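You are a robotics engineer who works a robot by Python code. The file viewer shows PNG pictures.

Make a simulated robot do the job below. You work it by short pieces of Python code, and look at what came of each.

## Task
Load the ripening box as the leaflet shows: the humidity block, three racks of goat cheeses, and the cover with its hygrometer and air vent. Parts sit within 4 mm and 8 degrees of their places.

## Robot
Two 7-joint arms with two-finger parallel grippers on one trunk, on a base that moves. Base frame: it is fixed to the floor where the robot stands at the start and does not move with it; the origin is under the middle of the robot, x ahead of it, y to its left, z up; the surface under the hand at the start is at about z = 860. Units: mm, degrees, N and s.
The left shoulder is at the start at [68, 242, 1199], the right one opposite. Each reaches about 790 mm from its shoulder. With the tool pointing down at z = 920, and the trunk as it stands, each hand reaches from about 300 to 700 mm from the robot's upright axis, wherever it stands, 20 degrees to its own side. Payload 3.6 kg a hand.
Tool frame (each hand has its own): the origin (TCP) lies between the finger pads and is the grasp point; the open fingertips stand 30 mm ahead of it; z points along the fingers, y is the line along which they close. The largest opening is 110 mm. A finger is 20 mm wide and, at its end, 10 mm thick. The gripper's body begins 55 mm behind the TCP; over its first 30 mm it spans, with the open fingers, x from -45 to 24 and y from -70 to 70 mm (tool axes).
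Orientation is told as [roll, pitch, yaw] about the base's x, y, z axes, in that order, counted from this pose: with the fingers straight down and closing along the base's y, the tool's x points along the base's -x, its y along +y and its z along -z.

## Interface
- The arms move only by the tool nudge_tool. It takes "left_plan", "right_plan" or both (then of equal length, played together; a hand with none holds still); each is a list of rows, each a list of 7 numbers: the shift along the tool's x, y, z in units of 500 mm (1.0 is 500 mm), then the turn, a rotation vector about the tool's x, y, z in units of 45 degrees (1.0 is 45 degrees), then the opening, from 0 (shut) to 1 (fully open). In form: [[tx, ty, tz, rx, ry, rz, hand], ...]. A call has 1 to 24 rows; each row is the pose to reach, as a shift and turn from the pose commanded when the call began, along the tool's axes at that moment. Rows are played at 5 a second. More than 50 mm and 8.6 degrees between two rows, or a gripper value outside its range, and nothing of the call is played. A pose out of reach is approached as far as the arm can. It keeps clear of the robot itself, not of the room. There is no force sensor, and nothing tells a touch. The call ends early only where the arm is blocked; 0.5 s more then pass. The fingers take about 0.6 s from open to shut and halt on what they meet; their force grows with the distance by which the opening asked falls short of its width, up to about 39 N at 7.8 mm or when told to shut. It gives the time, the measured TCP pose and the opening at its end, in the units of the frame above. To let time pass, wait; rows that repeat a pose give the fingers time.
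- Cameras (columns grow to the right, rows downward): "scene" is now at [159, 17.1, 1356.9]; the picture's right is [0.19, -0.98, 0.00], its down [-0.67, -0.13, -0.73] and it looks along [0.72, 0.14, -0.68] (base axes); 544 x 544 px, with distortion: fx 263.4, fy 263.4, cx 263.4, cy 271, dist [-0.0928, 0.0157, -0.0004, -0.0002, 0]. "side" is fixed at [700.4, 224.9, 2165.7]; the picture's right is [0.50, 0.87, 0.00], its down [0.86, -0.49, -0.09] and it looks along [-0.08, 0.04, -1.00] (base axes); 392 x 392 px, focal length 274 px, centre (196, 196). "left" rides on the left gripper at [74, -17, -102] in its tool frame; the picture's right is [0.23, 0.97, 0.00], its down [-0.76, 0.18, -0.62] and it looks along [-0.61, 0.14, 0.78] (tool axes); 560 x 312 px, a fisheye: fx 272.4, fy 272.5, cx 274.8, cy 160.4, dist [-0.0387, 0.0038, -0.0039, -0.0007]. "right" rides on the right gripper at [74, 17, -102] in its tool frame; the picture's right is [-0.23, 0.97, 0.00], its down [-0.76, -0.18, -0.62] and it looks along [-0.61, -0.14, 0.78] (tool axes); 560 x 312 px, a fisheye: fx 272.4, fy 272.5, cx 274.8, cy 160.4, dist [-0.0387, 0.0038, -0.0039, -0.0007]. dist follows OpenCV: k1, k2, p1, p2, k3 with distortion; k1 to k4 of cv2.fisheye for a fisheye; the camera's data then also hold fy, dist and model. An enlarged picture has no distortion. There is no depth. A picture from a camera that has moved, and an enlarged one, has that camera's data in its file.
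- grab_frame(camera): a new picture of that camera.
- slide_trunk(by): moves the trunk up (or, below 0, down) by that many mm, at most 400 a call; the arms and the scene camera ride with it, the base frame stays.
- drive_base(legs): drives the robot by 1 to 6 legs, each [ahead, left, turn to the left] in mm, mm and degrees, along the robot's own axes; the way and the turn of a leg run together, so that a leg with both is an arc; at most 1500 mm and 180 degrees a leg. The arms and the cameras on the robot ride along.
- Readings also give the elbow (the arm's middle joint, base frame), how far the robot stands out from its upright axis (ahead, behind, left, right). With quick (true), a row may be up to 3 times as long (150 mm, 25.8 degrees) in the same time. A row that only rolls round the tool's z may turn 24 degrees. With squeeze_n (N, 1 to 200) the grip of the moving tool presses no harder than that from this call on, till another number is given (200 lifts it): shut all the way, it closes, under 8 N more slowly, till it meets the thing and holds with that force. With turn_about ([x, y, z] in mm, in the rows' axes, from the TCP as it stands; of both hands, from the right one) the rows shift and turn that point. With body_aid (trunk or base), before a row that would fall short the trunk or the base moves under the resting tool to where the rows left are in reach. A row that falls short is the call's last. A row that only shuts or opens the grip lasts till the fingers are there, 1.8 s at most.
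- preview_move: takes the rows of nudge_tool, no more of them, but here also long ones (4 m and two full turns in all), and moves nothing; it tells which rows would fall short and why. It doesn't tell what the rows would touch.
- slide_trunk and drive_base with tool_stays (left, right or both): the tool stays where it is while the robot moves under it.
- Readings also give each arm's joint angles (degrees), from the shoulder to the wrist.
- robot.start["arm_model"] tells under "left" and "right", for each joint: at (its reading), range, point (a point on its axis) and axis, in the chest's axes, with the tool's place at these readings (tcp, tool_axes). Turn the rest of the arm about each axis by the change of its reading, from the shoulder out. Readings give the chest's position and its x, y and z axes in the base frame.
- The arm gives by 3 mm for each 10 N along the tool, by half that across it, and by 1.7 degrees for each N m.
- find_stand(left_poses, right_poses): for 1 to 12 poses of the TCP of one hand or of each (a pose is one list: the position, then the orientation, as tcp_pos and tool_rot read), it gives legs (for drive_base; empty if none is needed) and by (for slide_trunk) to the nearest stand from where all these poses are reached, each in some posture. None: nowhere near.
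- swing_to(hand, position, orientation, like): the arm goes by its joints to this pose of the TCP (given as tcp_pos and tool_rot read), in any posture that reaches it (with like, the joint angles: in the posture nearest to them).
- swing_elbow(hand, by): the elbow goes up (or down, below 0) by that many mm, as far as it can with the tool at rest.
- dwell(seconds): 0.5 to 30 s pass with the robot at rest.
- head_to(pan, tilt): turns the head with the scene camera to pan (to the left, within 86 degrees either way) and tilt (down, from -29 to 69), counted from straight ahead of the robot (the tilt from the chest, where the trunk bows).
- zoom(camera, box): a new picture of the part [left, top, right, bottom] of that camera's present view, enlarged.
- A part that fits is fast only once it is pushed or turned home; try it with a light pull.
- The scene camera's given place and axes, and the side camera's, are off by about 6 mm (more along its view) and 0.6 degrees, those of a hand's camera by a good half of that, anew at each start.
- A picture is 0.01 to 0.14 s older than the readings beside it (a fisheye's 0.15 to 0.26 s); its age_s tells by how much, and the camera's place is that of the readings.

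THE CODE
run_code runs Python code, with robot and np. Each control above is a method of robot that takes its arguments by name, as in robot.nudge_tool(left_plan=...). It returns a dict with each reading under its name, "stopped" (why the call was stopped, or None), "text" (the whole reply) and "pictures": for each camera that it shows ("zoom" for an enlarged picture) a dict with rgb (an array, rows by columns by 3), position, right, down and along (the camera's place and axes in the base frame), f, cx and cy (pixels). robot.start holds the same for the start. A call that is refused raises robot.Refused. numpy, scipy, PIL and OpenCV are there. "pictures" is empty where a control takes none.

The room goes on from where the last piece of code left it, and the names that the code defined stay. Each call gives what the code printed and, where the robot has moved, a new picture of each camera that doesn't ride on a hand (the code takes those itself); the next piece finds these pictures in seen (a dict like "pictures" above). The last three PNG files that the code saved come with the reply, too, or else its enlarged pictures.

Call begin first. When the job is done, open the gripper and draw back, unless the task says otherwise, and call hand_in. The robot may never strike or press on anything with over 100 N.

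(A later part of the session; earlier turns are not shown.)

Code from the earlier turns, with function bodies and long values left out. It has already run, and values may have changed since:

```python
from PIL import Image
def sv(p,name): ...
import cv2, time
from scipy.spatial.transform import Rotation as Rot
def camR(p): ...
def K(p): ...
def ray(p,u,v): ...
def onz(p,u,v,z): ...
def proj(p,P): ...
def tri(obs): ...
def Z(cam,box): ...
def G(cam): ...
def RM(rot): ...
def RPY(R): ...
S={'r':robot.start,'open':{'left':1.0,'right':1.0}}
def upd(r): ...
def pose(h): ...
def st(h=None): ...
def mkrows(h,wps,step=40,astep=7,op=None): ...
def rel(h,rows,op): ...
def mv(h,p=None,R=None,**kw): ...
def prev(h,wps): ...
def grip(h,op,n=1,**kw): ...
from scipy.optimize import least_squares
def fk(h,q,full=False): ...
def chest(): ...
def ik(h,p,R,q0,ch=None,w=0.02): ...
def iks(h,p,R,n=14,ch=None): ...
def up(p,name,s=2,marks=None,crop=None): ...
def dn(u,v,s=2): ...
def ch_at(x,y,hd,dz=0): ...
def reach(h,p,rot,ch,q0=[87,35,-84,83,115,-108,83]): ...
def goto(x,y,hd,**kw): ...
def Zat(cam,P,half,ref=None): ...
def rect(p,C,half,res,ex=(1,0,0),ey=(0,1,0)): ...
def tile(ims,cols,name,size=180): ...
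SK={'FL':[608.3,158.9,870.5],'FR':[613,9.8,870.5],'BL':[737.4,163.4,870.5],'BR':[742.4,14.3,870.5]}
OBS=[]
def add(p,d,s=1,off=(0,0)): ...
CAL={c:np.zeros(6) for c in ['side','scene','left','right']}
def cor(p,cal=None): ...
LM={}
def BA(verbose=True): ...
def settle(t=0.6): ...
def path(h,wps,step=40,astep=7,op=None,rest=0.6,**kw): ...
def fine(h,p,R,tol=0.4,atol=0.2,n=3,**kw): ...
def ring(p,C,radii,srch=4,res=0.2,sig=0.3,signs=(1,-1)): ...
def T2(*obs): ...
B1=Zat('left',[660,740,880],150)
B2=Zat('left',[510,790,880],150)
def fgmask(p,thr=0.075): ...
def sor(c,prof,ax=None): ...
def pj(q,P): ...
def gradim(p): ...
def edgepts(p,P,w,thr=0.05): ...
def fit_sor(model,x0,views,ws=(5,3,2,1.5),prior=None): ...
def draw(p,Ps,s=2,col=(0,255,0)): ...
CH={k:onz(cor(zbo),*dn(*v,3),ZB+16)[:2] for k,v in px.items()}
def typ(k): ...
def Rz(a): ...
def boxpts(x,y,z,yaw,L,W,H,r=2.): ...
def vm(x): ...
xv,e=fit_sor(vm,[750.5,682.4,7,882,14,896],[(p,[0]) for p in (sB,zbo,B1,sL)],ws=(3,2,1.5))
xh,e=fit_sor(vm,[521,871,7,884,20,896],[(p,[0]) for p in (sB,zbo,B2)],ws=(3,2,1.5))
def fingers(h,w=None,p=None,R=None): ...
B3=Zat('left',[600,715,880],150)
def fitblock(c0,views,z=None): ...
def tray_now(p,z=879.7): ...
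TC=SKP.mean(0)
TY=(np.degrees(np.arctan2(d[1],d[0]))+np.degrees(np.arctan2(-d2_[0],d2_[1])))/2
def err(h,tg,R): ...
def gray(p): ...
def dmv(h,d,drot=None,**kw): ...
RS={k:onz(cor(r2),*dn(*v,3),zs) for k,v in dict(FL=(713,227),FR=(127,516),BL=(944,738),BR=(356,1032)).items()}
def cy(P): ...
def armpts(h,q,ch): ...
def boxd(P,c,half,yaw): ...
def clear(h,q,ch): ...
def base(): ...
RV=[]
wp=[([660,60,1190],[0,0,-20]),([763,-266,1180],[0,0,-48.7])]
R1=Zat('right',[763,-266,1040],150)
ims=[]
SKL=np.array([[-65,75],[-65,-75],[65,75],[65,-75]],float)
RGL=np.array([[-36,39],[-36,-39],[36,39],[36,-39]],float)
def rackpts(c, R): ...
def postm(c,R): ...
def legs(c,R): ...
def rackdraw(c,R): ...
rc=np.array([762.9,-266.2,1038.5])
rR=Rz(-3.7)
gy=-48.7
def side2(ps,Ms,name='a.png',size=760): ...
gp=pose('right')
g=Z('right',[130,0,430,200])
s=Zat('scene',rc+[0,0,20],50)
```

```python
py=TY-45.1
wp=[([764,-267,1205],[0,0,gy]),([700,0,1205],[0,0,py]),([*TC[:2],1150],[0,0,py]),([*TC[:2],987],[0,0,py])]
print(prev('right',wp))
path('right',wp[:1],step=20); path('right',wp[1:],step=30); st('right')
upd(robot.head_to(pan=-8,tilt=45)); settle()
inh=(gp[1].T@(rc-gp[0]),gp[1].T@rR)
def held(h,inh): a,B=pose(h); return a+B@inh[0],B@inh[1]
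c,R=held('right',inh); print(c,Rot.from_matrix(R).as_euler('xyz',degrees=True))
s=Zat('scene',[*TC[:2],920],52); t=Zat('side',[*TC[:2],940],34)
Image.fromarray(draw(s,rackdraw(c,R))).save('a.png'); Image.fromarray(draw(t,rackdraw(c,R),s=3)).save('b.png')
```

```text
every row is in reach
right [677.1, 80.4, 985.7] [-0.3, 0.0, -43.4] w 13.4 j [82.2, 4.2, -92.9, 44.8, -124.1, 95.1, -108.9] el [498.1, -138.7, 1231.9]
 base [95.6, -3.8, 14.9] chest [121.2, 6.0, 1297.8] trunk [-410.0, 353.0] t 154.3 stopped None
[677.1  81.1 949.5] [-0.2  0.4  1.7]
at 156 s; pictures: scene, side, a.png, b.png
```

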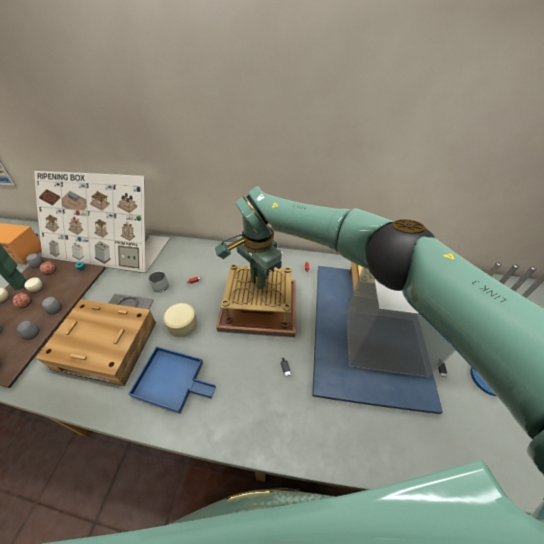

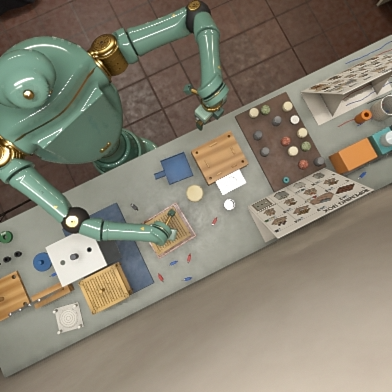

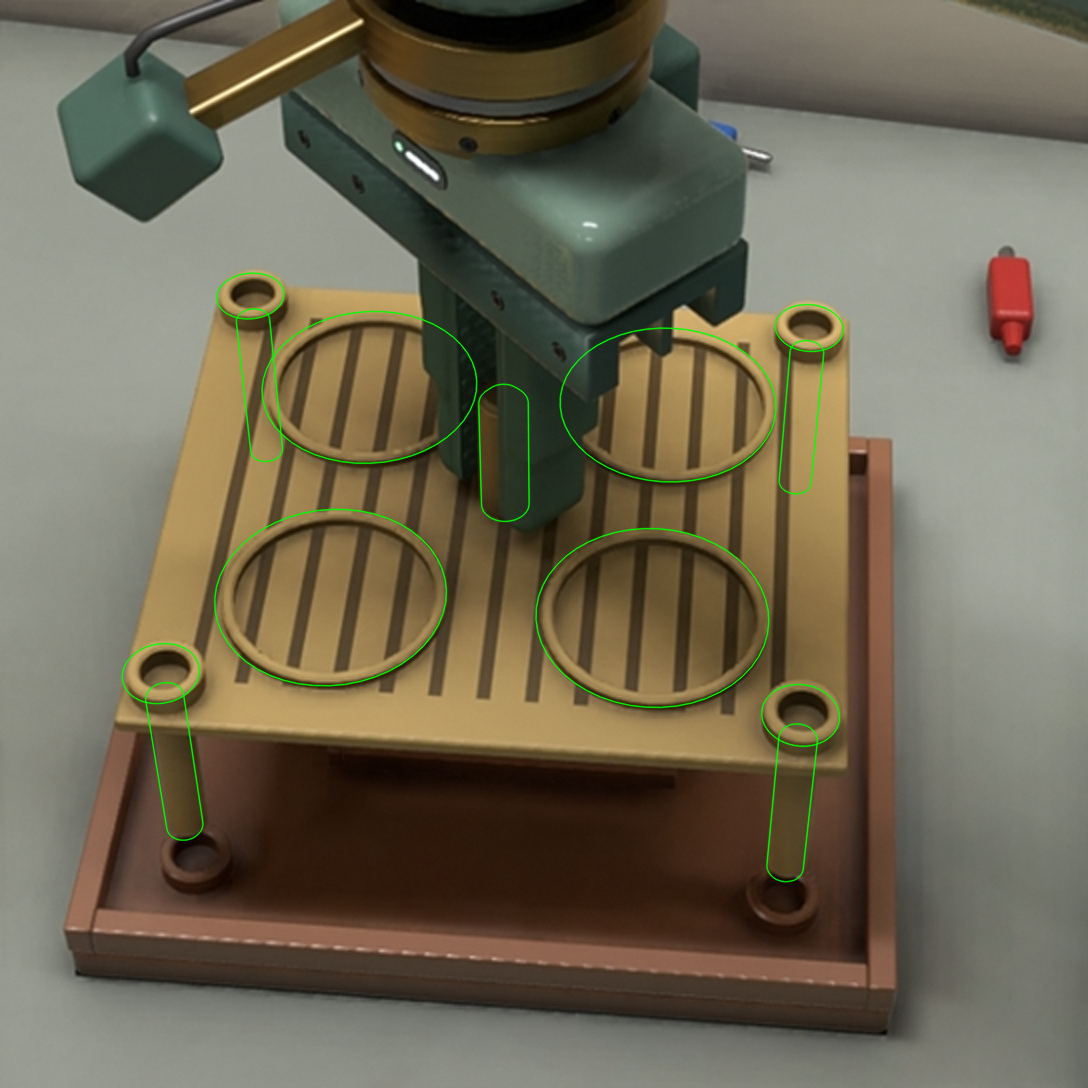

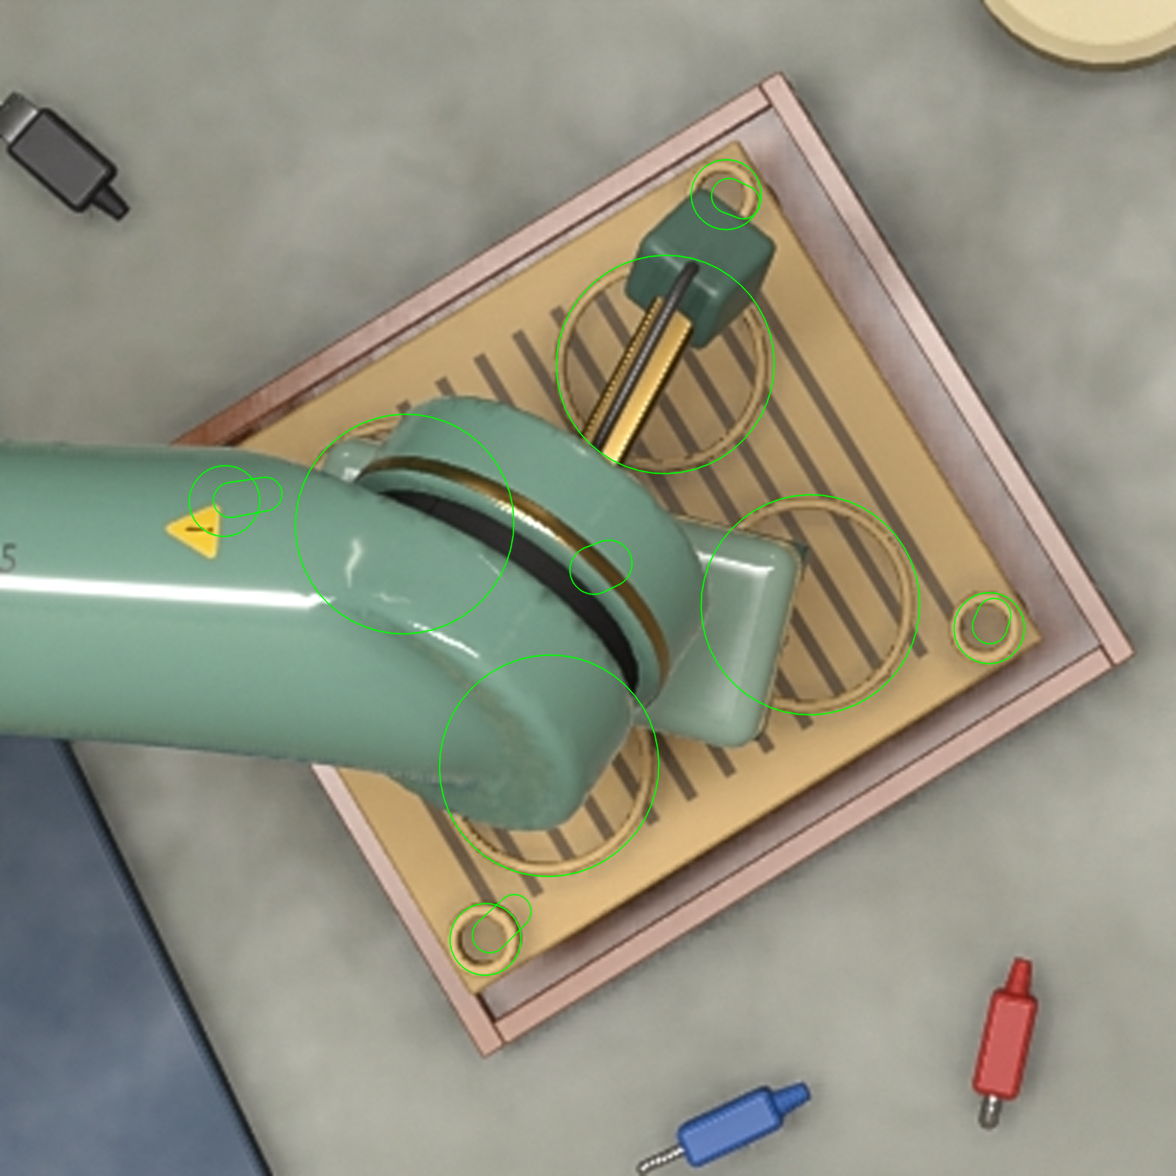

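```python
def rackfit(c,R,obs,srch=3,tilt=True):
    # obs: list of (pic,[socket idx],[ring idx])
    s,g=rackpts(c,R); E=[]
    for p,si,gi in obs:
        q=cor(p)
        for i in si: E.append((q,0,i,ring(q,s[i],(6.4,9.0),srch=srch)[1]))
        for i in gi: E.append((q,1,i,ring(q,g[i],(25.0,27.4),srch=srch,res=0.25)[1]))
    def f(x):
        P=rackpts(c+x[:3],Rot.from_rotvec(np.radians(x[3:])).as_matrix()@R)
        r=[(pj(q,P[k][i])[0]-uv)*((P[k][i]-q['position'])@q['along'])/q['f']/0.3 for q,k,i,uv in E]
        return np.r_[np.concatenate(r),x[:2]/5,x[2]/2,x[3:5]/(1.0 if tilt else 0.01),x[5]/5]
    o=least_squares(f,np.zeros(6),loss='soft_l1'); x=o.x
    return c+x[:3],Rot.from_rotvec(np.radians(x[3:])).as_matrix()@R,round(float(np.abs(o.fun[:-6]).max()*0.3),2)
def eul(R): return Rot.from_matrix(R).as_euler('xyz',degrees=True)
def feet(c,R): return c+np.c_[SKL,np.full(4,-56.)]@R.T
SKP=np.array([LM[k] for k in SK]); TC,TY=cy(SKP)[:2]
c1,R1_,e=rackfit(c,R,[(s,[0,1,2,3],[0,1]),(t,[2,3],[])]); print(c1,eul(R1_),e); print(feet(c1,R1_)-SKP)
print([ring(cor(s),SKP[i],(6.4,9.0),srch=3)[0]-SKP[i] for i in (0,1)])
```

```text
[676.9  80.4 950.6] [-0.2  0.5  1.8] 0.46
[[-2.1  0.4 15.1]
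 [-1.8  0.  15.3]
 [-1.8  0.6 13.8]
 [-1.6  0.3 14.2]]
[array([0.4, 0.2, 0. ]), array([0.6, 0.8, 0. ])]
at 156 s; pictures: none, as the robot has not moved
```

```python
def mvobj(h,c,R,c2,R2,**kw):
    a,B=pose(h); D=R2@R.T
    return mv(h,c2+D@(a-c),D@B,**kw)
def lookrack(c,R,names=('a.png',),srch=3,si=(0,1,2,3)):
    s=Zat('scene',c+[0,0,-25],52); t=Zat('side',c,34)
    c1,R1_,e=rackfit(c,R,[(s,list(si),[0,1]),(t,[2,3],[])],srch); print('rack',c1,eul(R1_),e)
    return c1,R1_,s,t
tc=np.array([TC[0],TC[1],879.8+56+3]); mvobj('right',c1,R1_,tc,Rz(TY),step=6); st('right')
c1,R1_,s,t=lookrack(tc,Rz(TY)); print(feet(c1,R1_)-SKP)
up(s,'a.png')
```

```text
right [677.5, 80.2, 975.1] [0.0, -0.2, -43.5] w 13.4 j [81.1, 3.9, -93.0, 43.9, -124.3, 93.5, -108.6] el [495.8, -136.6, 1228.4]
 base [95.6, -3.8, 14.9] chest [121.2, 6.0, 1297.8] trunk [-410.0, 353.0] t 157.4 stopped None
rack [678.1  79.5 939.5] [-0.2 -0.   1.8] 0.36
[[-0.4 -0.4  3.4]
 [-0.1 -0.8  3.6]
 [-0.  -0.3  3.2]
 [ 0.1 -0.6  3.6]]
at 157 s; pictures: scene, side, a.png
```

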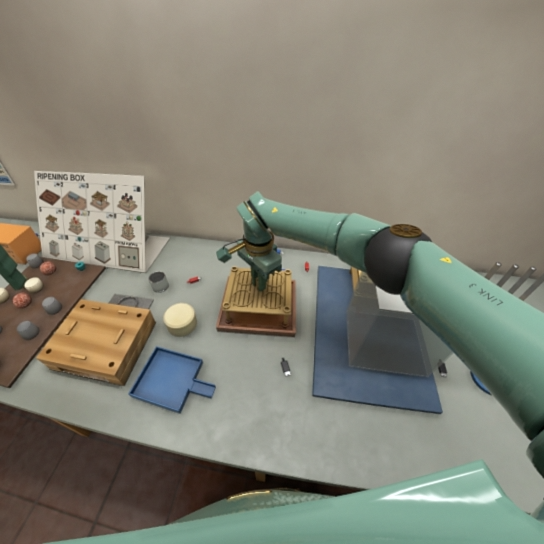

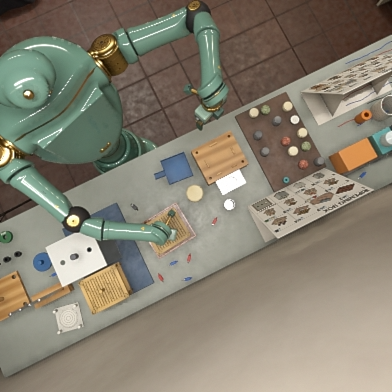

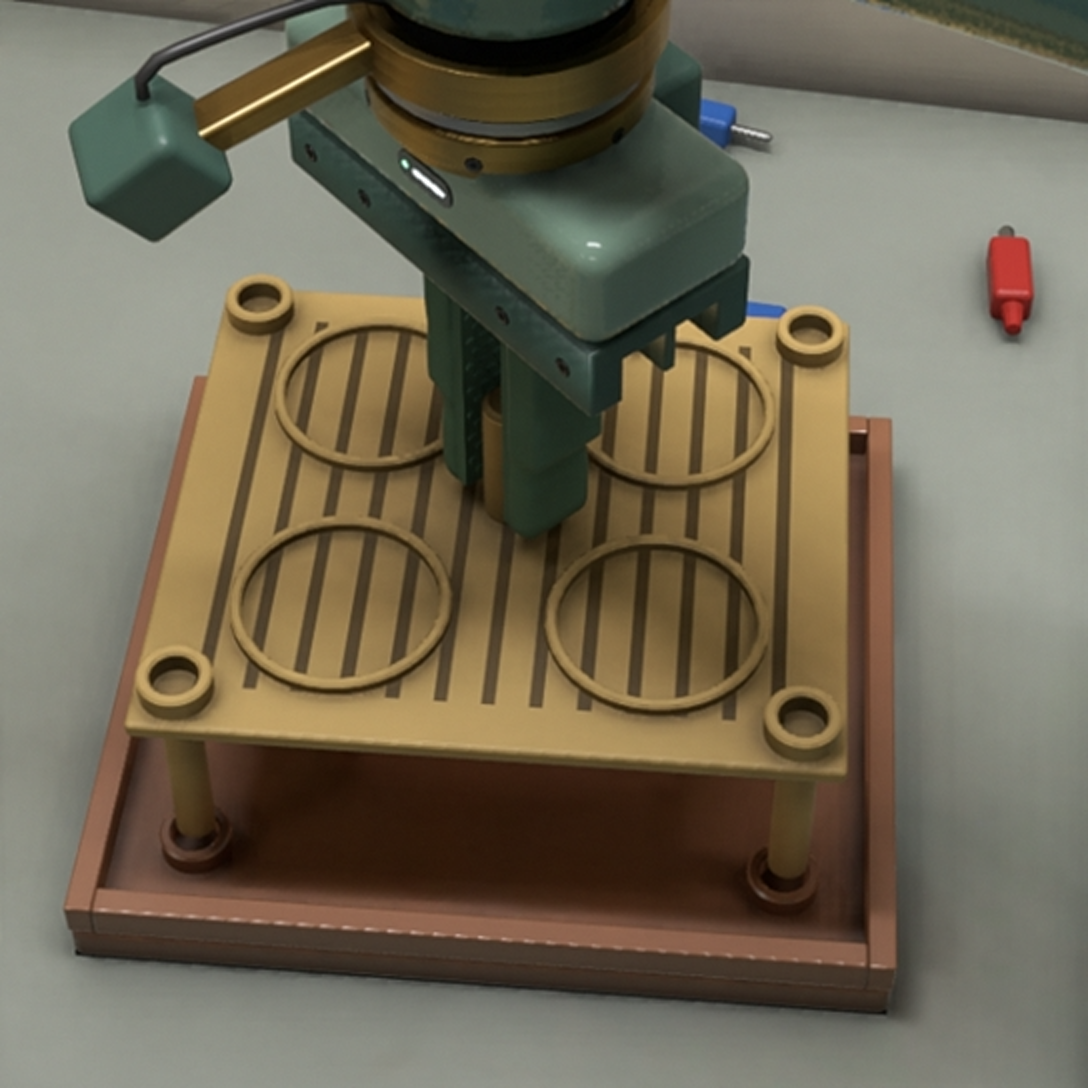

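```python
dmv('right',[0.1,0.5,-6],step=3); st('right')
c1,R1_,s,t=lookrack(c1+[0,0.5,-6],R1_); print(feet(c1,R1_)-SKP)
dmv('right',[0,0,-3],step=2); st('right')
c1,R1_,s,t=lookrack(c1+[0,0,-3],R1_); print(feet(c1,R1_)-SKP)
up(s,'a.png',1.5)
```

```text
right [679.4, 80.0, 968.4] [0.0, -0.2, -43.5] w 13.4 j [80.4, 3.1, -93.0, 42.3, -124.2, 92.7, -109.0] el [497.1, -132.2, 1224.0]
 base [95.6, -3.8, 14.9] chest [121.3, 6.0, 1297.8] trunk [-410.0, 353.0] t 158.9 stopped None
rack [678.4  80.4 933. ] [-0.1 -0.   1.8] 0.4
[[-0.1  0.6 -3. ]
 [ 0.3  0.2 -3. ]
 [ 0.3  0.8 -3.2]
 [ 0.4  0.5 -2.9]]
right [678.2, 79.5, 965.1] [0.0, -0.2, -43.5] w 13.4 j [80.2, 2.9, -93.1, 41.9, -124.2, 92.4, -109.1] el [493.1, -132.8, 1220.9]
 base [95.6, -3.8, 14.9] chest [121.2, 6.0, 1297.8] trunk [-410.0, 353.0] t 160.4 stopped None
rack [678.3  80.4 930.1] [-0.2 -0.1  1.8] 0.33
[[-0.1  0.5 -6.1]
 [ 0.2  0.  -5.9]
 [ 0.2  0.6 -6.1]
 [ 0.3  0.4 -5.7]]
at 160 s; pictures: scene, side, a.png
```

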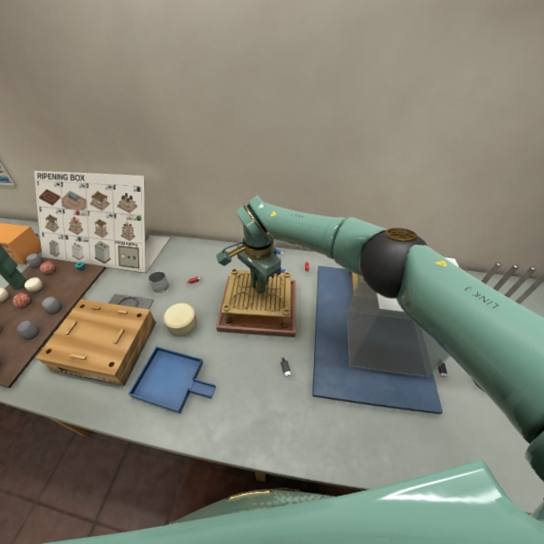

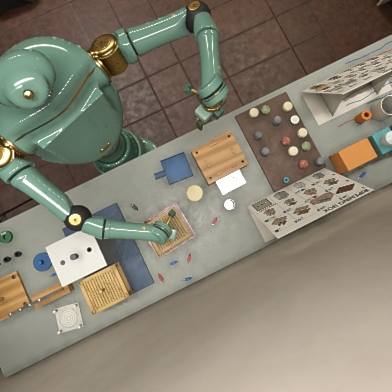

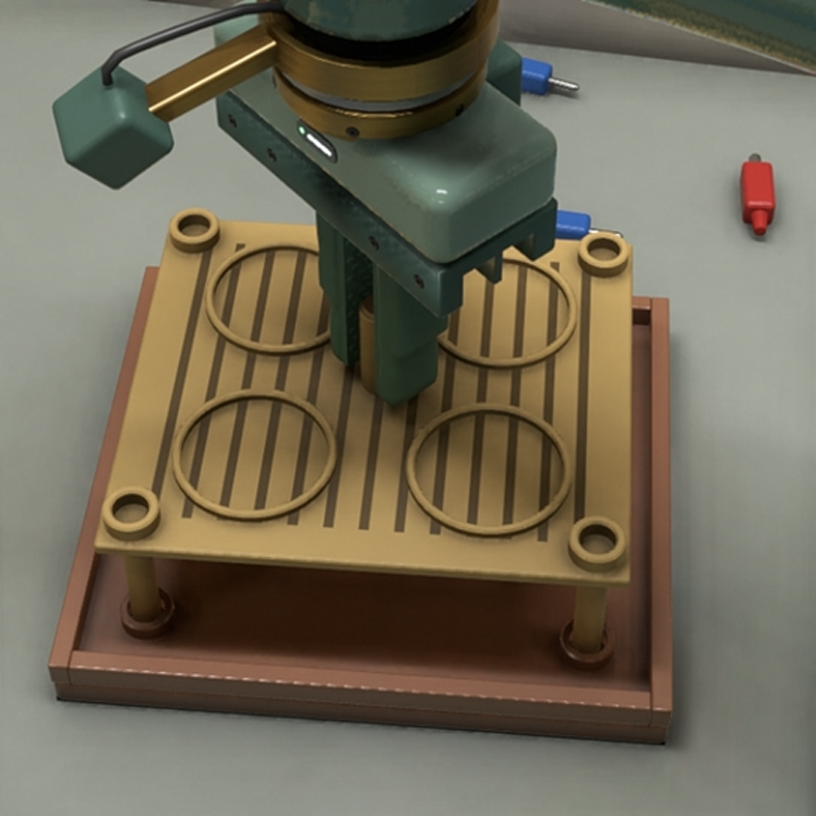

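```python
dmv('right',[0,0,-1]); c1,R1_,s,t=lookrack(c1+[0,0,-.5],R1_)
grip('right',0.3,n=2); settle(); c1,R1_,s,t=lookrack(c1,R1_)
dmv('right',[0,0,70],step=15)
path('right',[([660,60,1200],[0,0,-40]),([430,-200,1270],[0,0,0])]); st('right')
s=Zat('scene',c1+[0,0,-25],52); t=Zat('side',c1,34)
c1,R1_,e=rackfit(c1,R1_,[(s,[0,1,2,3],[0,1,2,3]),(t,[0,1,2,3],[0,1,2,3])]); print(c1,eul(R1_),e); RK=[(c1,R1_)]
side2([s,t],[])
```

```text
rack [677.8  80.2 929.9] [-0.2  0.   1.8] 0.38
rack [677.8  80.4 929.8] [-0.2  0.   1.7] 0.35
right [430.2, -203.3, 1268.7] [-0.2, 0.0, 0.2] w 33.6 j [128.7, 70.8, -87.5, 135.3, -105.8, 134.2, -145.7] el [380.5, -472.2, 1366.0]
 base [95.6, -3.8, 14.9] chest [123.1, 5.1, 1293.1] trunk [-406.0, 358.0] t 169.0 stopped None
[677.7  80.2 929.8] [-0.   0.1  1.8] 0.48
at 169 s; pictures: scene, side, a.png
```

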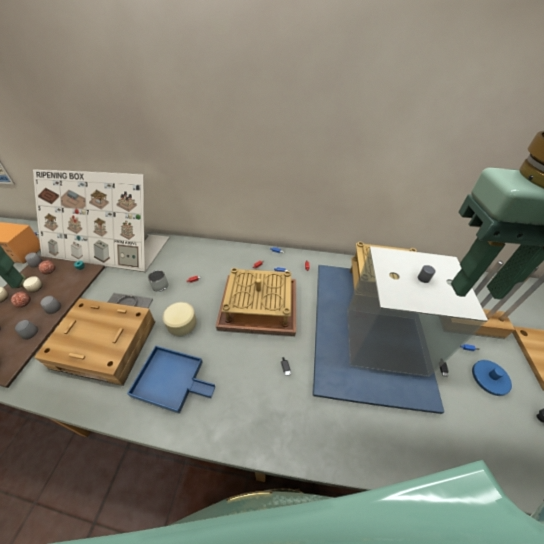

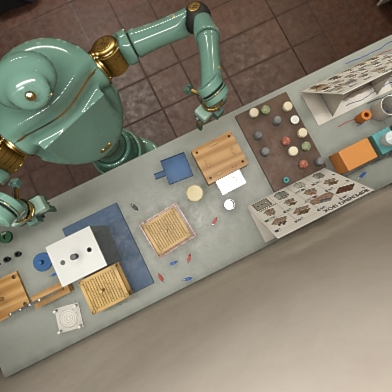

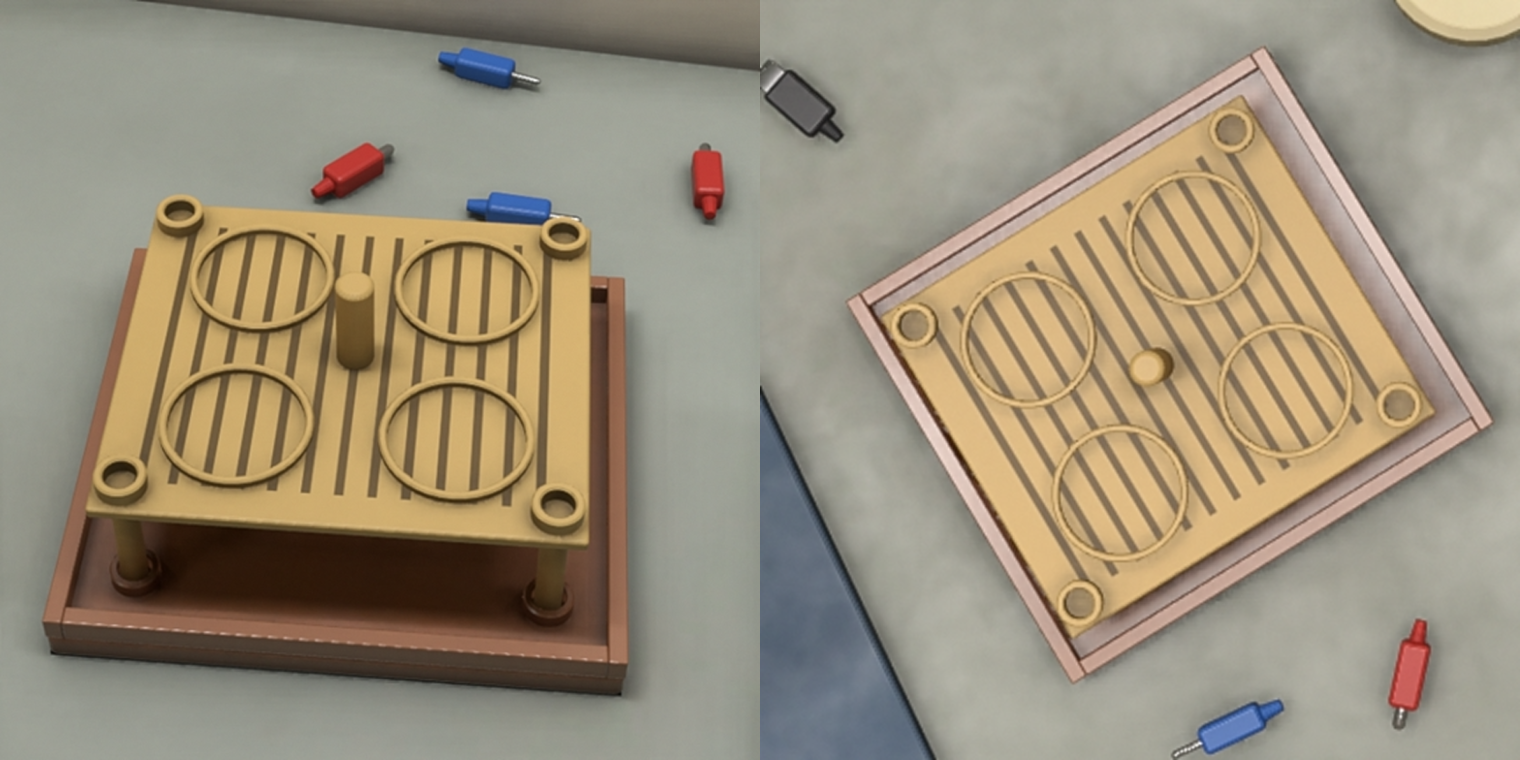

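```python
PR={'ash':[(1.5,19),(4,21.3),(36.5,17.2),(40.5,13)],'cream':[(1.5,19),(4,21.3),(30,21.3),(32.5,17)],'red':[(1.5,18),(5,21.8),(17.5,21),(31.5,16.8),(33.5,10)],'green':[(1,18),(3.5,21.3),(22.5,21.4),(25.5,16)]}
PR={t:np.array(v,float)-[1.3,0] for t,v in PR.items()}   # heights from the cheese's underside
ZBD=873.3
ON={k:np.array(v) for k,v in CH.items()}; ON['hygro']=xh[:2].copy(); ON['vent']=xv[:2].copy()
RAD=lambda k:{'hygro':20.,'vent':13.}.get(k,21.5)
def clearance(k,yaw,w):
    R=Rz(yaw)[:2,:2]; best=99
    for o,p in ON.items():
        if o==k: continue
        l=R.T@(p-ON[k])
        for s in(-1,1):
            d=np.maximum(np.abs(l-[0,s*(w/2+7.5)])-[10,7.5],0); best=min(best,np.linalg.norm(d)-RAD(o))
    for s in (-1,1):
        for sx in(-10,10):
            f=ON[k]+R@[sx,s*(w/2+15)]; best=min(best,(770+0.058*(f[1]-462))-f[0]+5)
    return best
def bestyaw(k,w=57):
    ys=np.arange(-100,41,5); return float(max(ys,key=lambda y:min(clearance(k,y,w),12)-abs(y+5)*0.02))
for k in ON: y=bestyaw(k); print(k,ON[k],y,round(clearance(k,y,57),1))
goto(72,0,-3); upd(robot.slide_trunk(by=1200-S['r']['chest position'][2])); settle(); st()
```

```text
ash1 [484.6 795.1] -5.0 20.8
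ash2 [499.3 681.4] -5.0 48.6
ash3 [585.2 666.9] -5.0 48.4
ash4 [753.2 867. ] -15.0 12.1
cream1 [395.4 716.4] 35.0 15.4
cream2 [449.7 874.9] -5.0 24.2
cream3 [595.4 867.4] -5.0 22.2
cream4 [650.1 782.6] 30.0 13.2
red1 [590.9 780.2] -5.0 22.2
red2 [727.9 793.9] -15.0 12.1
green1 [410.4 776.8] 35.0 15.4
green2 [660.2 851.1] 30.0 13.2
hygro [521.6 871.2] -5.0 19.3
vent [751.  683.1] -5.0 25.5
left [501.5, 337.5, 1128.6] [-0.1, 0.0, 0.1] w 93.6 j [120.4, 71.3, -92.9, 113.3, 151.6, -130.7, 94.1] el [290.0, 519.8, 1243.6]
right [328.8, -290.1, 1176.7] [-0.1, 0.0, -17.6] w 33.6 j [120.0, 71.7, -69.5, 138.8, -108.4, 143.0, -146.2] el [224.5, -534.3, 1252.9]
 base [73.8, -0.2, -2.7] chest [122.0, 0.6, 1197.8] trunk [-313.0, 450.0] t 173.3 stopped None
at 173 s; pictures: scene, side
```

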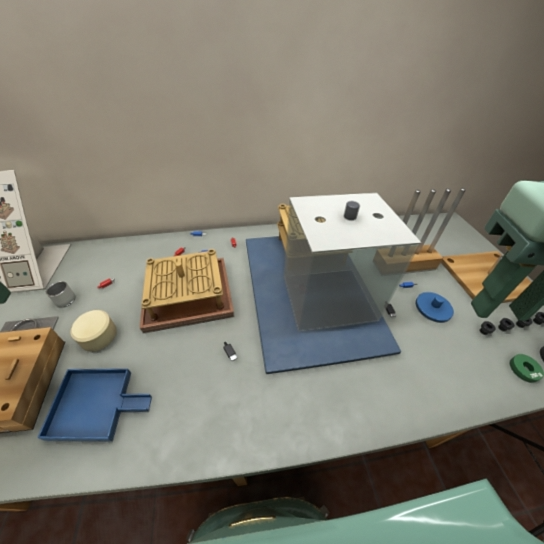

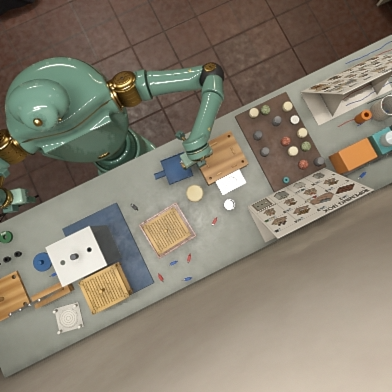

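```python
def carry(z=1080):
    b=base(); return np.r_[b[:2]+Rz(b[2])[:2,:2]@[440,215],z]
def toA(z=1080):
    mv('left',carry(z),[0,0,0],rest=0); goto(95,430,-3); upd(robot.head_to(pan=30,tilt=40)); settle()
def toB(z=1080):
    path('left',[(np.r_[pose('left')[0][:2],max(z-60,pose('left')[0][2])],None),(carry(z),[0,0,0])],rest=0); goto(72,0,-3); upd(robot.head_to(pan=8,tilt=38)); settle()
def fitxy(prof,c,views,ws=(4,2.5,1.5),ax=None):
    x,e=fit_sor(lambda x:[sor([x[0],x[1],c[2]],prof,ax)],c[:2],[(p,[0]) for p in views],ws=ws); return x,e
def nedge(p,P): return len(edgepts(p,P,1.2)[0])
def hover(k,z=965,w=57):
    yaw=bestyaw(k,w); P=ON[k]
    wp=[([*P,1030],[0,0,yaw]),([*P,z],[0,0,yaw])]
    t=prev('left',wp)
    if 'every row' not in t: print(t); return None
    path('left',wp,op=w/110)
    g=Zat('left',[*P,890],95); prof=PR[typ(k)]
    x,e=fitxy(prof,[*P,ZBD],[g]); n=nedge(g,sor([*x,ZBD],prof))
    print(k,'yaw',yaw,'seen',x,'shift',x-P,'res',round(e,2),'edges',n)
    return dict(k=k,yaw=yaw,x=x,ok=bool(np.linalg.norm(x-P)<3.5 and n>=22 and e<0.7),im=draw(g,[sor([*x,ZBD],prof)]+fingers('left'),s=1))
toA(); H=hover('ash2'); st('left'); sv(H['im'],'a.png')
```

```text
ash2 yaw -5.0 seen [498.1 680.7] shift [-1.2 -0.7] res 0.43 edges 32
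left [499.0, 682.2, 962.4] [-0.2, 0.1, -4.9] w 60.6 j [94.5, 64.3, -94.5, 126.6, 116.2, -102.1, 92.6] el [356.8, 935.1, 1185.2]
 base [96.6, 435.1, -3.2] chest [147.5, 432.1, 1197.7] trunk [-311.0, 452.0] t 182.1 stopped None
at 182 s; pictures: scene, side, a.png
```

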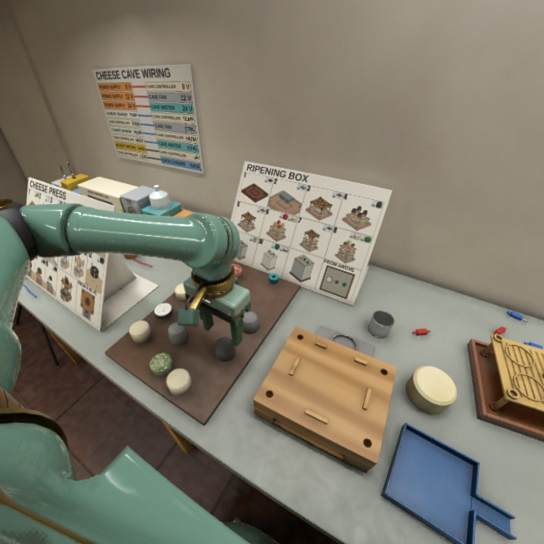

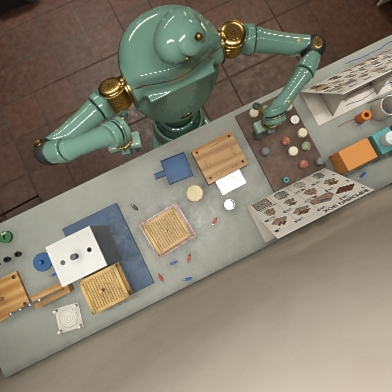

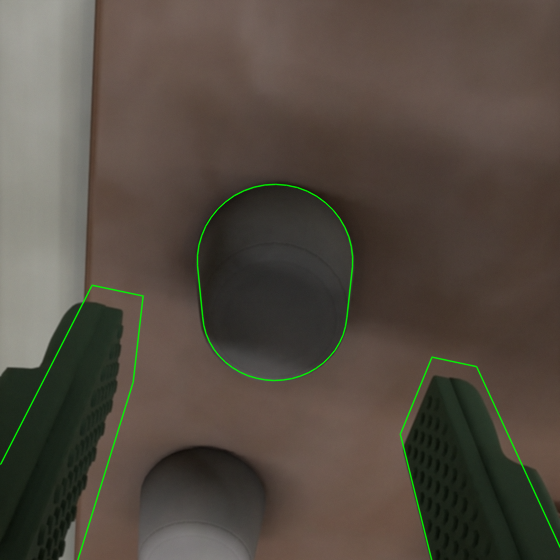

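```python
GZ={'ash':42.,'cream':36.,'red':36.,'green':36.}
def take(H,sq=10):
    k=H['k']; P=(H['x']*2+ON[k])/3; z=ZBD+GZ[typ(k)]
    r=mv('left',[*P,z],[0,0,H['yaw']],step=14,rest=0.5)
    if r['stopped']: return None
    w0=S['r']['left_width']
    grip('left',0.,squeeze_n=sq); settle(0.5); w1=S['r']['left_width']; a,B=pose('left')
    print(' at',a,'open',w0,'held',w1)
    if not 33<w1<46: print('BAD WIDTH'); return None
    mv('left',[*P,1000],[0,0,H['yaw']],step=20); w2=S['r']['left_width']
    a2,B2=pose('left'); dz=a[2]-ZBD; prof=PR[typ(k)]; c=a2-[0,0,dz]
    g=Zat('left',c+[0,0,20],80); s=Zat('scene',c+[0,0,20],30)
    x,e=fitxy(prof,c,[g],ws=(2.5,1.5)); c2=np.r_[x,c[2]]; off=B2.T@(c2-a2)
    print(' lifted width',w2,'offset in tool',off,'res',round(e,2))
    M=[sor(c2,prof)]
    return dict(k=k,off=off,w=w2,ok=bool(abs(w2-w1)<1.5 and np.abs(off[:2]).max()<3.5),ims=[draw(g,M,1),draw(s,M,1)])
settle(1); print(S['r']['left_width'])
T=take(H); tile(T['ims'],2,'a.png',600)
```

```text
56.5
 at [499.9 681.9 915.9] open 56.5 held 40.3
 lifted width 40.3 offset in tool [-2.4 -1.8 42.6] res 0.49
at 189 s; pictures: scene, side, a.png
```

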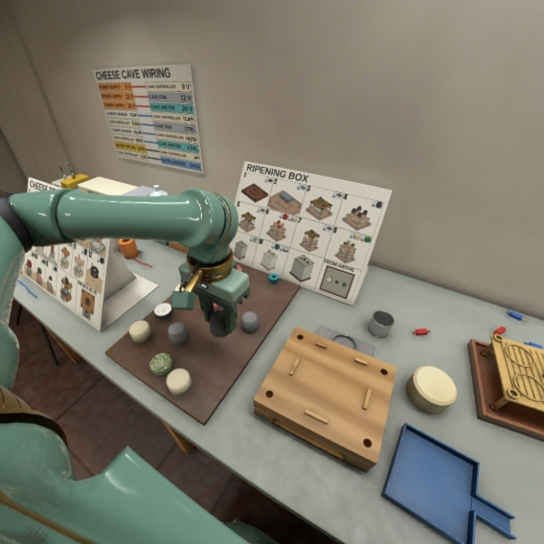

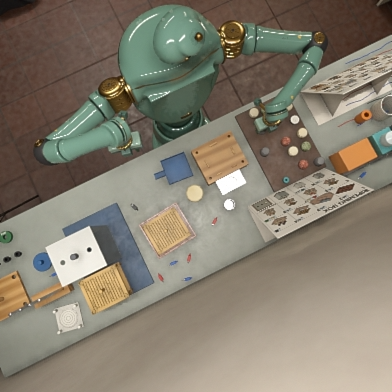

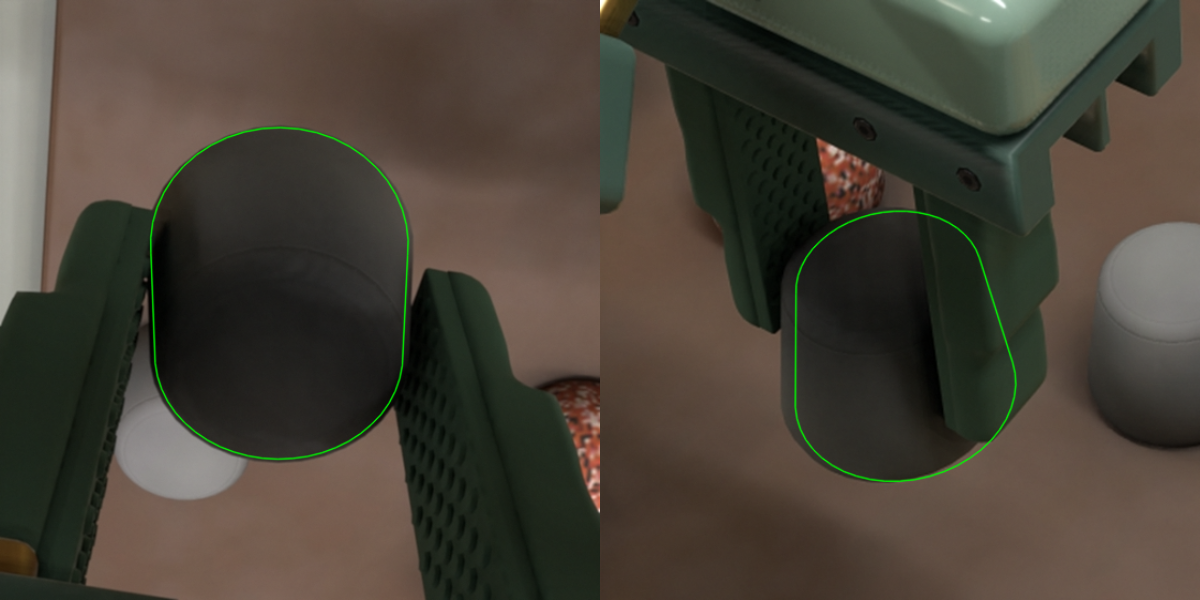

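```python
NOM={'left':(np.array([74,-17,-102.]),np.array([[0.23,0.97,0],[-0.76,0.18,-0.62],[-0.61,0.14,0.78]]).T),'right':(np.array([74,17,-102.]),np.array([[-0.23,0.97,0],[-0.76,-0.18,-0.62],[-0.61,-0.14,0.78]]).T)}
ps={'left':[B1,B2,B3,Zat('left',[500,680,900],80),Zat('left',[500,680,900],60)],'right':RV+[R1]}
acc={}
with np.printoptions(precision=2):
  for h in ps:
    acc[h]=[]
    for p in ps[h]:
        tp,tR=p['tcp'][h]; Rm=tR.T@camR(p); acc[h].append(Rm)
        print(h,tR.T@(p['position']-tp),Rot.from_matrix(Rm).as_euler('zyx',degrees=True))
```

```text
left [  72.3   -19.64 -102.53] [ 73.43 -37.35 -10.33]
left [  71.56  -17.95 -101.62] [ 73.4  -37.44 -10.38]
left [  74.09  -17.96 -100.59] [ 73.12 -37.36 -10.45]
left [  71.87  -19.68 -102.51] [ 73.25 -37.27 -10.4 ]
left [  71.87  -19.68 -102.51] [ 73.25 -37.27 -10.4 ]
right [  73.55   16.82 -104.32] [106.4  -37.23  10.04]
right [  74.13   16.85 -101.37] [106.63 -37.35  10.13]
right [  74.54   18.23 -102.96] [106.59 -37.27  10.3 ]
right [  73.42   16.27 -101.79] [106.72 -37.3   10.34]
at 189 s; pictures: 361_zoom.png, 363_zoom.png
```

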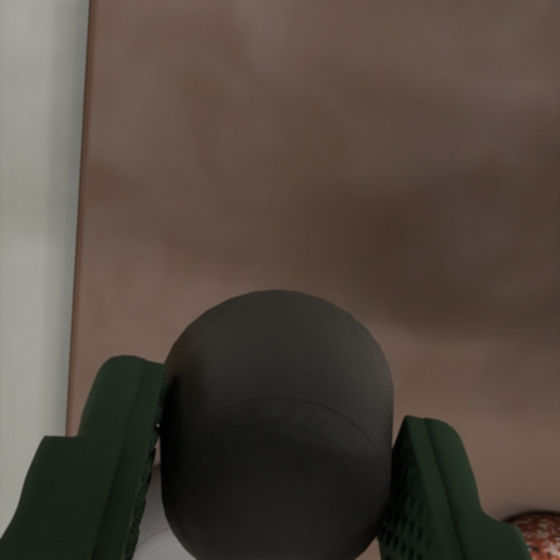

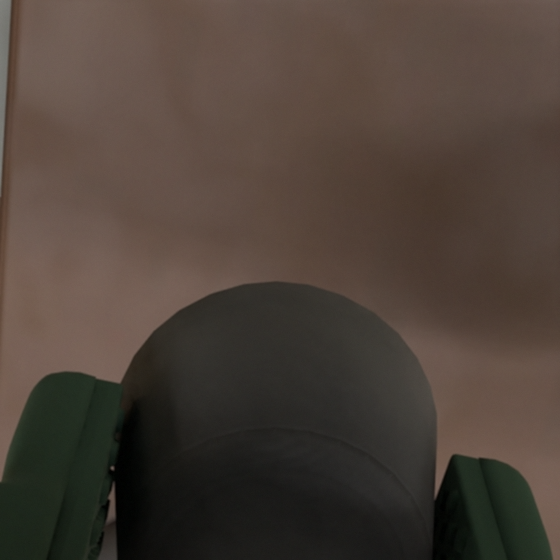

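```python
MR={h:Rot.from_matrix(np.array(acc[h])).mean().as_matrix() for h in acc}
MP={'left':np.array([73.7,-17.3,-101.9]),'right':np.array([73.9,17.1,-102.2])}
def rigid(p,mix=1.):
    h=p['cam']; tp,tR=p['tcp'][h]; q=dict(p); R=tR@MR[h]
    q['position']=mix*(tp+tR@MP[h])+(1-mix)*np.array(p['position']); q['right'],q['down'],q['along']=R.T; return q
def inhand(k,dz,prof=None):
    a2,B2=pose('left'); prof=PR[typ(k)] if prof is None else prof; c=a2-[0,0,dz]
    g=rigid(Zat('left',c+[0,0,20],80)); s=Zat('scene',c+[0,0,20],30)
    x,e=fitxy(prof,c,[g],ws=(2.5,1.5)); c2=np.r_[x,c[2]]; off=B2.T@(c2-a2); M=[sor(c2,prof)]
    print(' offset in tool',off,'res',round(e,2),'edges',nedge(g,M[0]))
    return off,[draw(g,M,1),draw(s,M,1)]
def take(H,sq=10):
    k=H['k']; P=(H['x']+ON[k])/2; z=ZBD+GZ[typ(k)]
    r=mv('left',[*P,z],[0,0,H['yaw']],step=14,rest=0.5)
    if r['stopped']: return None
    w0=S['r']['left_width']
    grip('left',0.,squeeze_n=sq); settle(0.5); w1=S['r']['left_width']; a,B=pose('left')
    print(' at',a,'open',w0,'held',w1)
    if not 36<w1<46: print('BAD WIDTH'); return None
    mv('left',[*P,1000],[0,0,H['yaw']],step=20); w2=S['r']['left_width']
    off,ims=inhand(k,(a[2]+z)/2-ZBD); del ON[k]
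    return dict(k=k,off=off,w=w2,ok=bool(abs(w2-w1)<1.5 and np.abs(off[:2]).max()<3.5),ims=ims)
T['off'],_=inhand('ash2',42.3); del ON['ash2']
def ringxy(level,i):
    c,R=RK[level]; return (c+R@[*RGL[i],0])
def overring(T,level,i,h=48):
    P=ringxy(level,i); P[:2]=(P[:2]+(TC+Rz(TY)@[*RGL[i],0])[:2])/2; R=RM([0,0,TY]); off=T['off']*[1,0.3,1]; tg=P-R@off
    wp=[([tg[0]-25,tg[1]+25,max(tg[2]+85,pose('left')[0][2]-30)],R),(tg+[0,0,h+15],R),(tg+[0,0,h],R)]
    t=prev('left',wp+[(tg,R)])
    if 'every row' not in t: print(t); return None
    path('left',wp,step=30); return tg,R
toB(); tg,R=overring(T,0,3); st('left'); print(tg)
off,ims=inhand('ash2',42.3)
s=Zat('scene',RK[0][0]+[0,0,20],52); print(*[x if i!=1 else eul(x) for i,x in enumerate(rackfit(*RK[0],[(s,[0,1,2],[0,1])]))])
tile([ims[0],s['rgb']],2,'a.png',600)
```

```text
offset in tool [-0.3  0.6 42.3] res 0.28 edges 36
left [715.7, 41.5, 1022.8] [-0.1, -0.1, 1.5] w 40.3 j [99.4, 0.1, -89.4, 34.0, 126.7, -111.4, 74.8] el [466.3, 193.2, 1203.4]
 base [76.4, 2.6, -3.3] chest [124.7, -1.5, 1198.0] trunk [-311.0, 452.0] t 198.2 stopped None
[714.9  41.9 972. ]
 offset in tool [-0.3  0.6 42.3] res 0.32 edges 36
[678.3  80.5 928.9] [-0.   0.   1.8] 0.38
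at 198 s; pictures: scene, side, a.png
```

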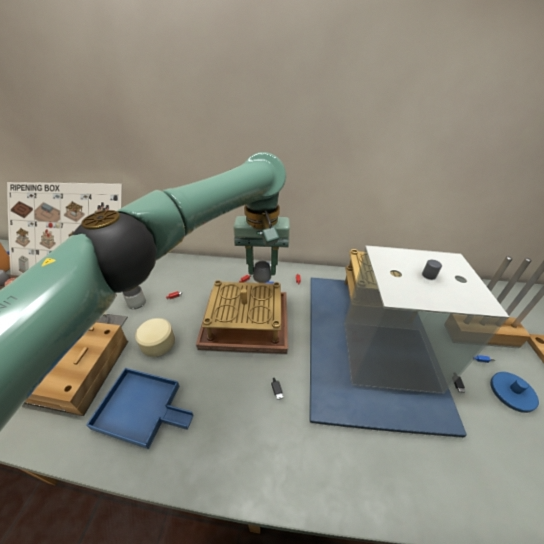

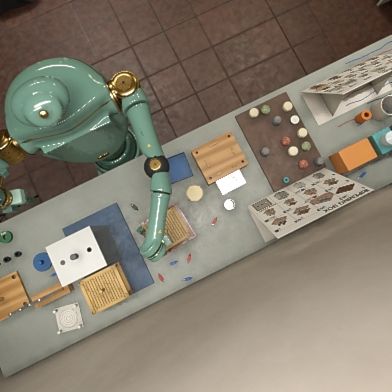

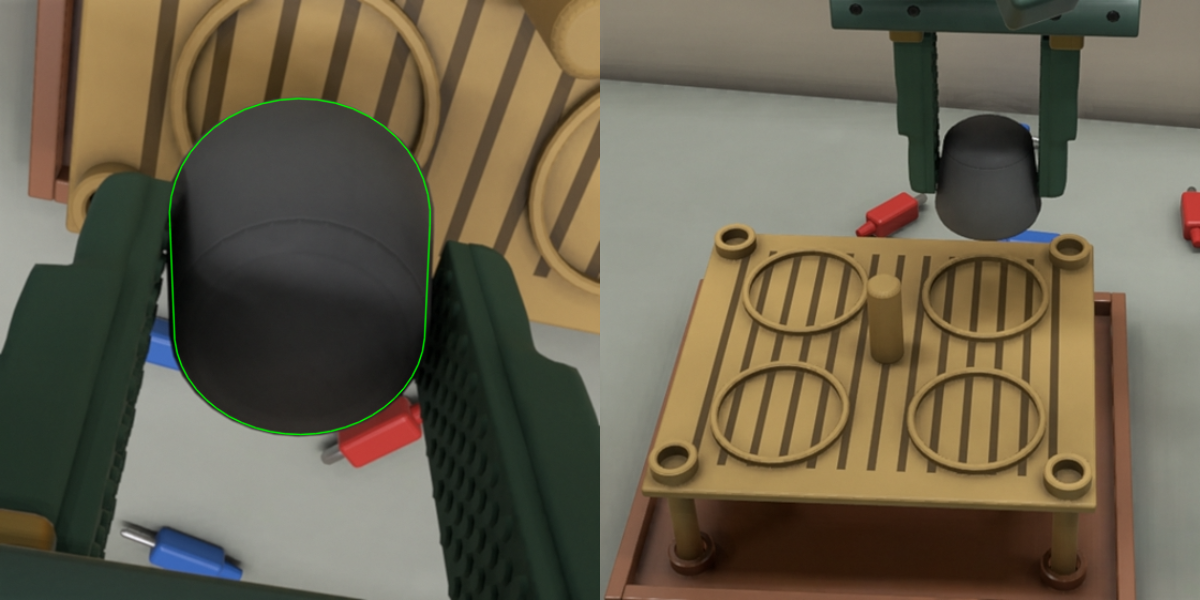

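```python
def descend(h,tg,R,hs=(14,4,0),step=12):
    est=pose(h)[0]; var=0.6
    for z in hs:
        goal=tg+[0,0,z]; a,B=pose(h)
        Rm=Rot.from_matrix(R@B.T); Rg=Rot.from_rotvec(Rm.as_rotvec()*(0.7 if z==hs[0] else 0.3)).as_matrix()@B
        r=mv(h,a+goal-est,Rg,step=step if z>0 else 3,rest=0.5)
        if r['stopped']: return None
        var+=0.2; Kk=var/(var+0.6); est=goal+Kk*(pose(h)[0]-goal); var*=1-Kk
    return est
PLACED={}
def setdown(T,level,i,tg,R):
    est=descend('left',tg+[0,0,0.3],R)
    if est is None: return None
    print(' down err',est-tg)
    grip('left',53/110,n=2); settle(0.6); w=S['r']['left_width']
    if w<49: settle(1); w=S['r']['left_width']
    dmv('left',[0,0,75],step=15)
    P=ringxy(level,i); g=Zat('left',P+[0,0,15],95); prof=PR[typ(T['k'])]; q=rigid(g,0.5)
    x,e=fitxy(prof,P,[q],ws=(4,2.5,1.5)); Xr=ring(cor(q),P+[0,0,3],(25.0,27.4),srch=3,res=0.25)[0]
    PLACED[(level,i)]=T['k']; print(' open',w,'cheese-nominal',x-P[:2],'ring-nominal',(Xr-P)[:2],'res',round(e,2))
    return draw(q,[sor([*x,P[2]],prof)],1)
im=setdown(T,0,3,tg,R)
mv('left',carry(),[0,0,0]); t=Zat('side',RK[0][0],34); tile([im,t['rgb']],2,'a.png',600)
```

```text
down err [-0.3  0.2  0.1]
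 open 53.0 cheese-nominal [-0.  -0.8] ring-nominal [1.2 1.2] res 0.38
at 209 s; pictures: scene, side, a.png
```

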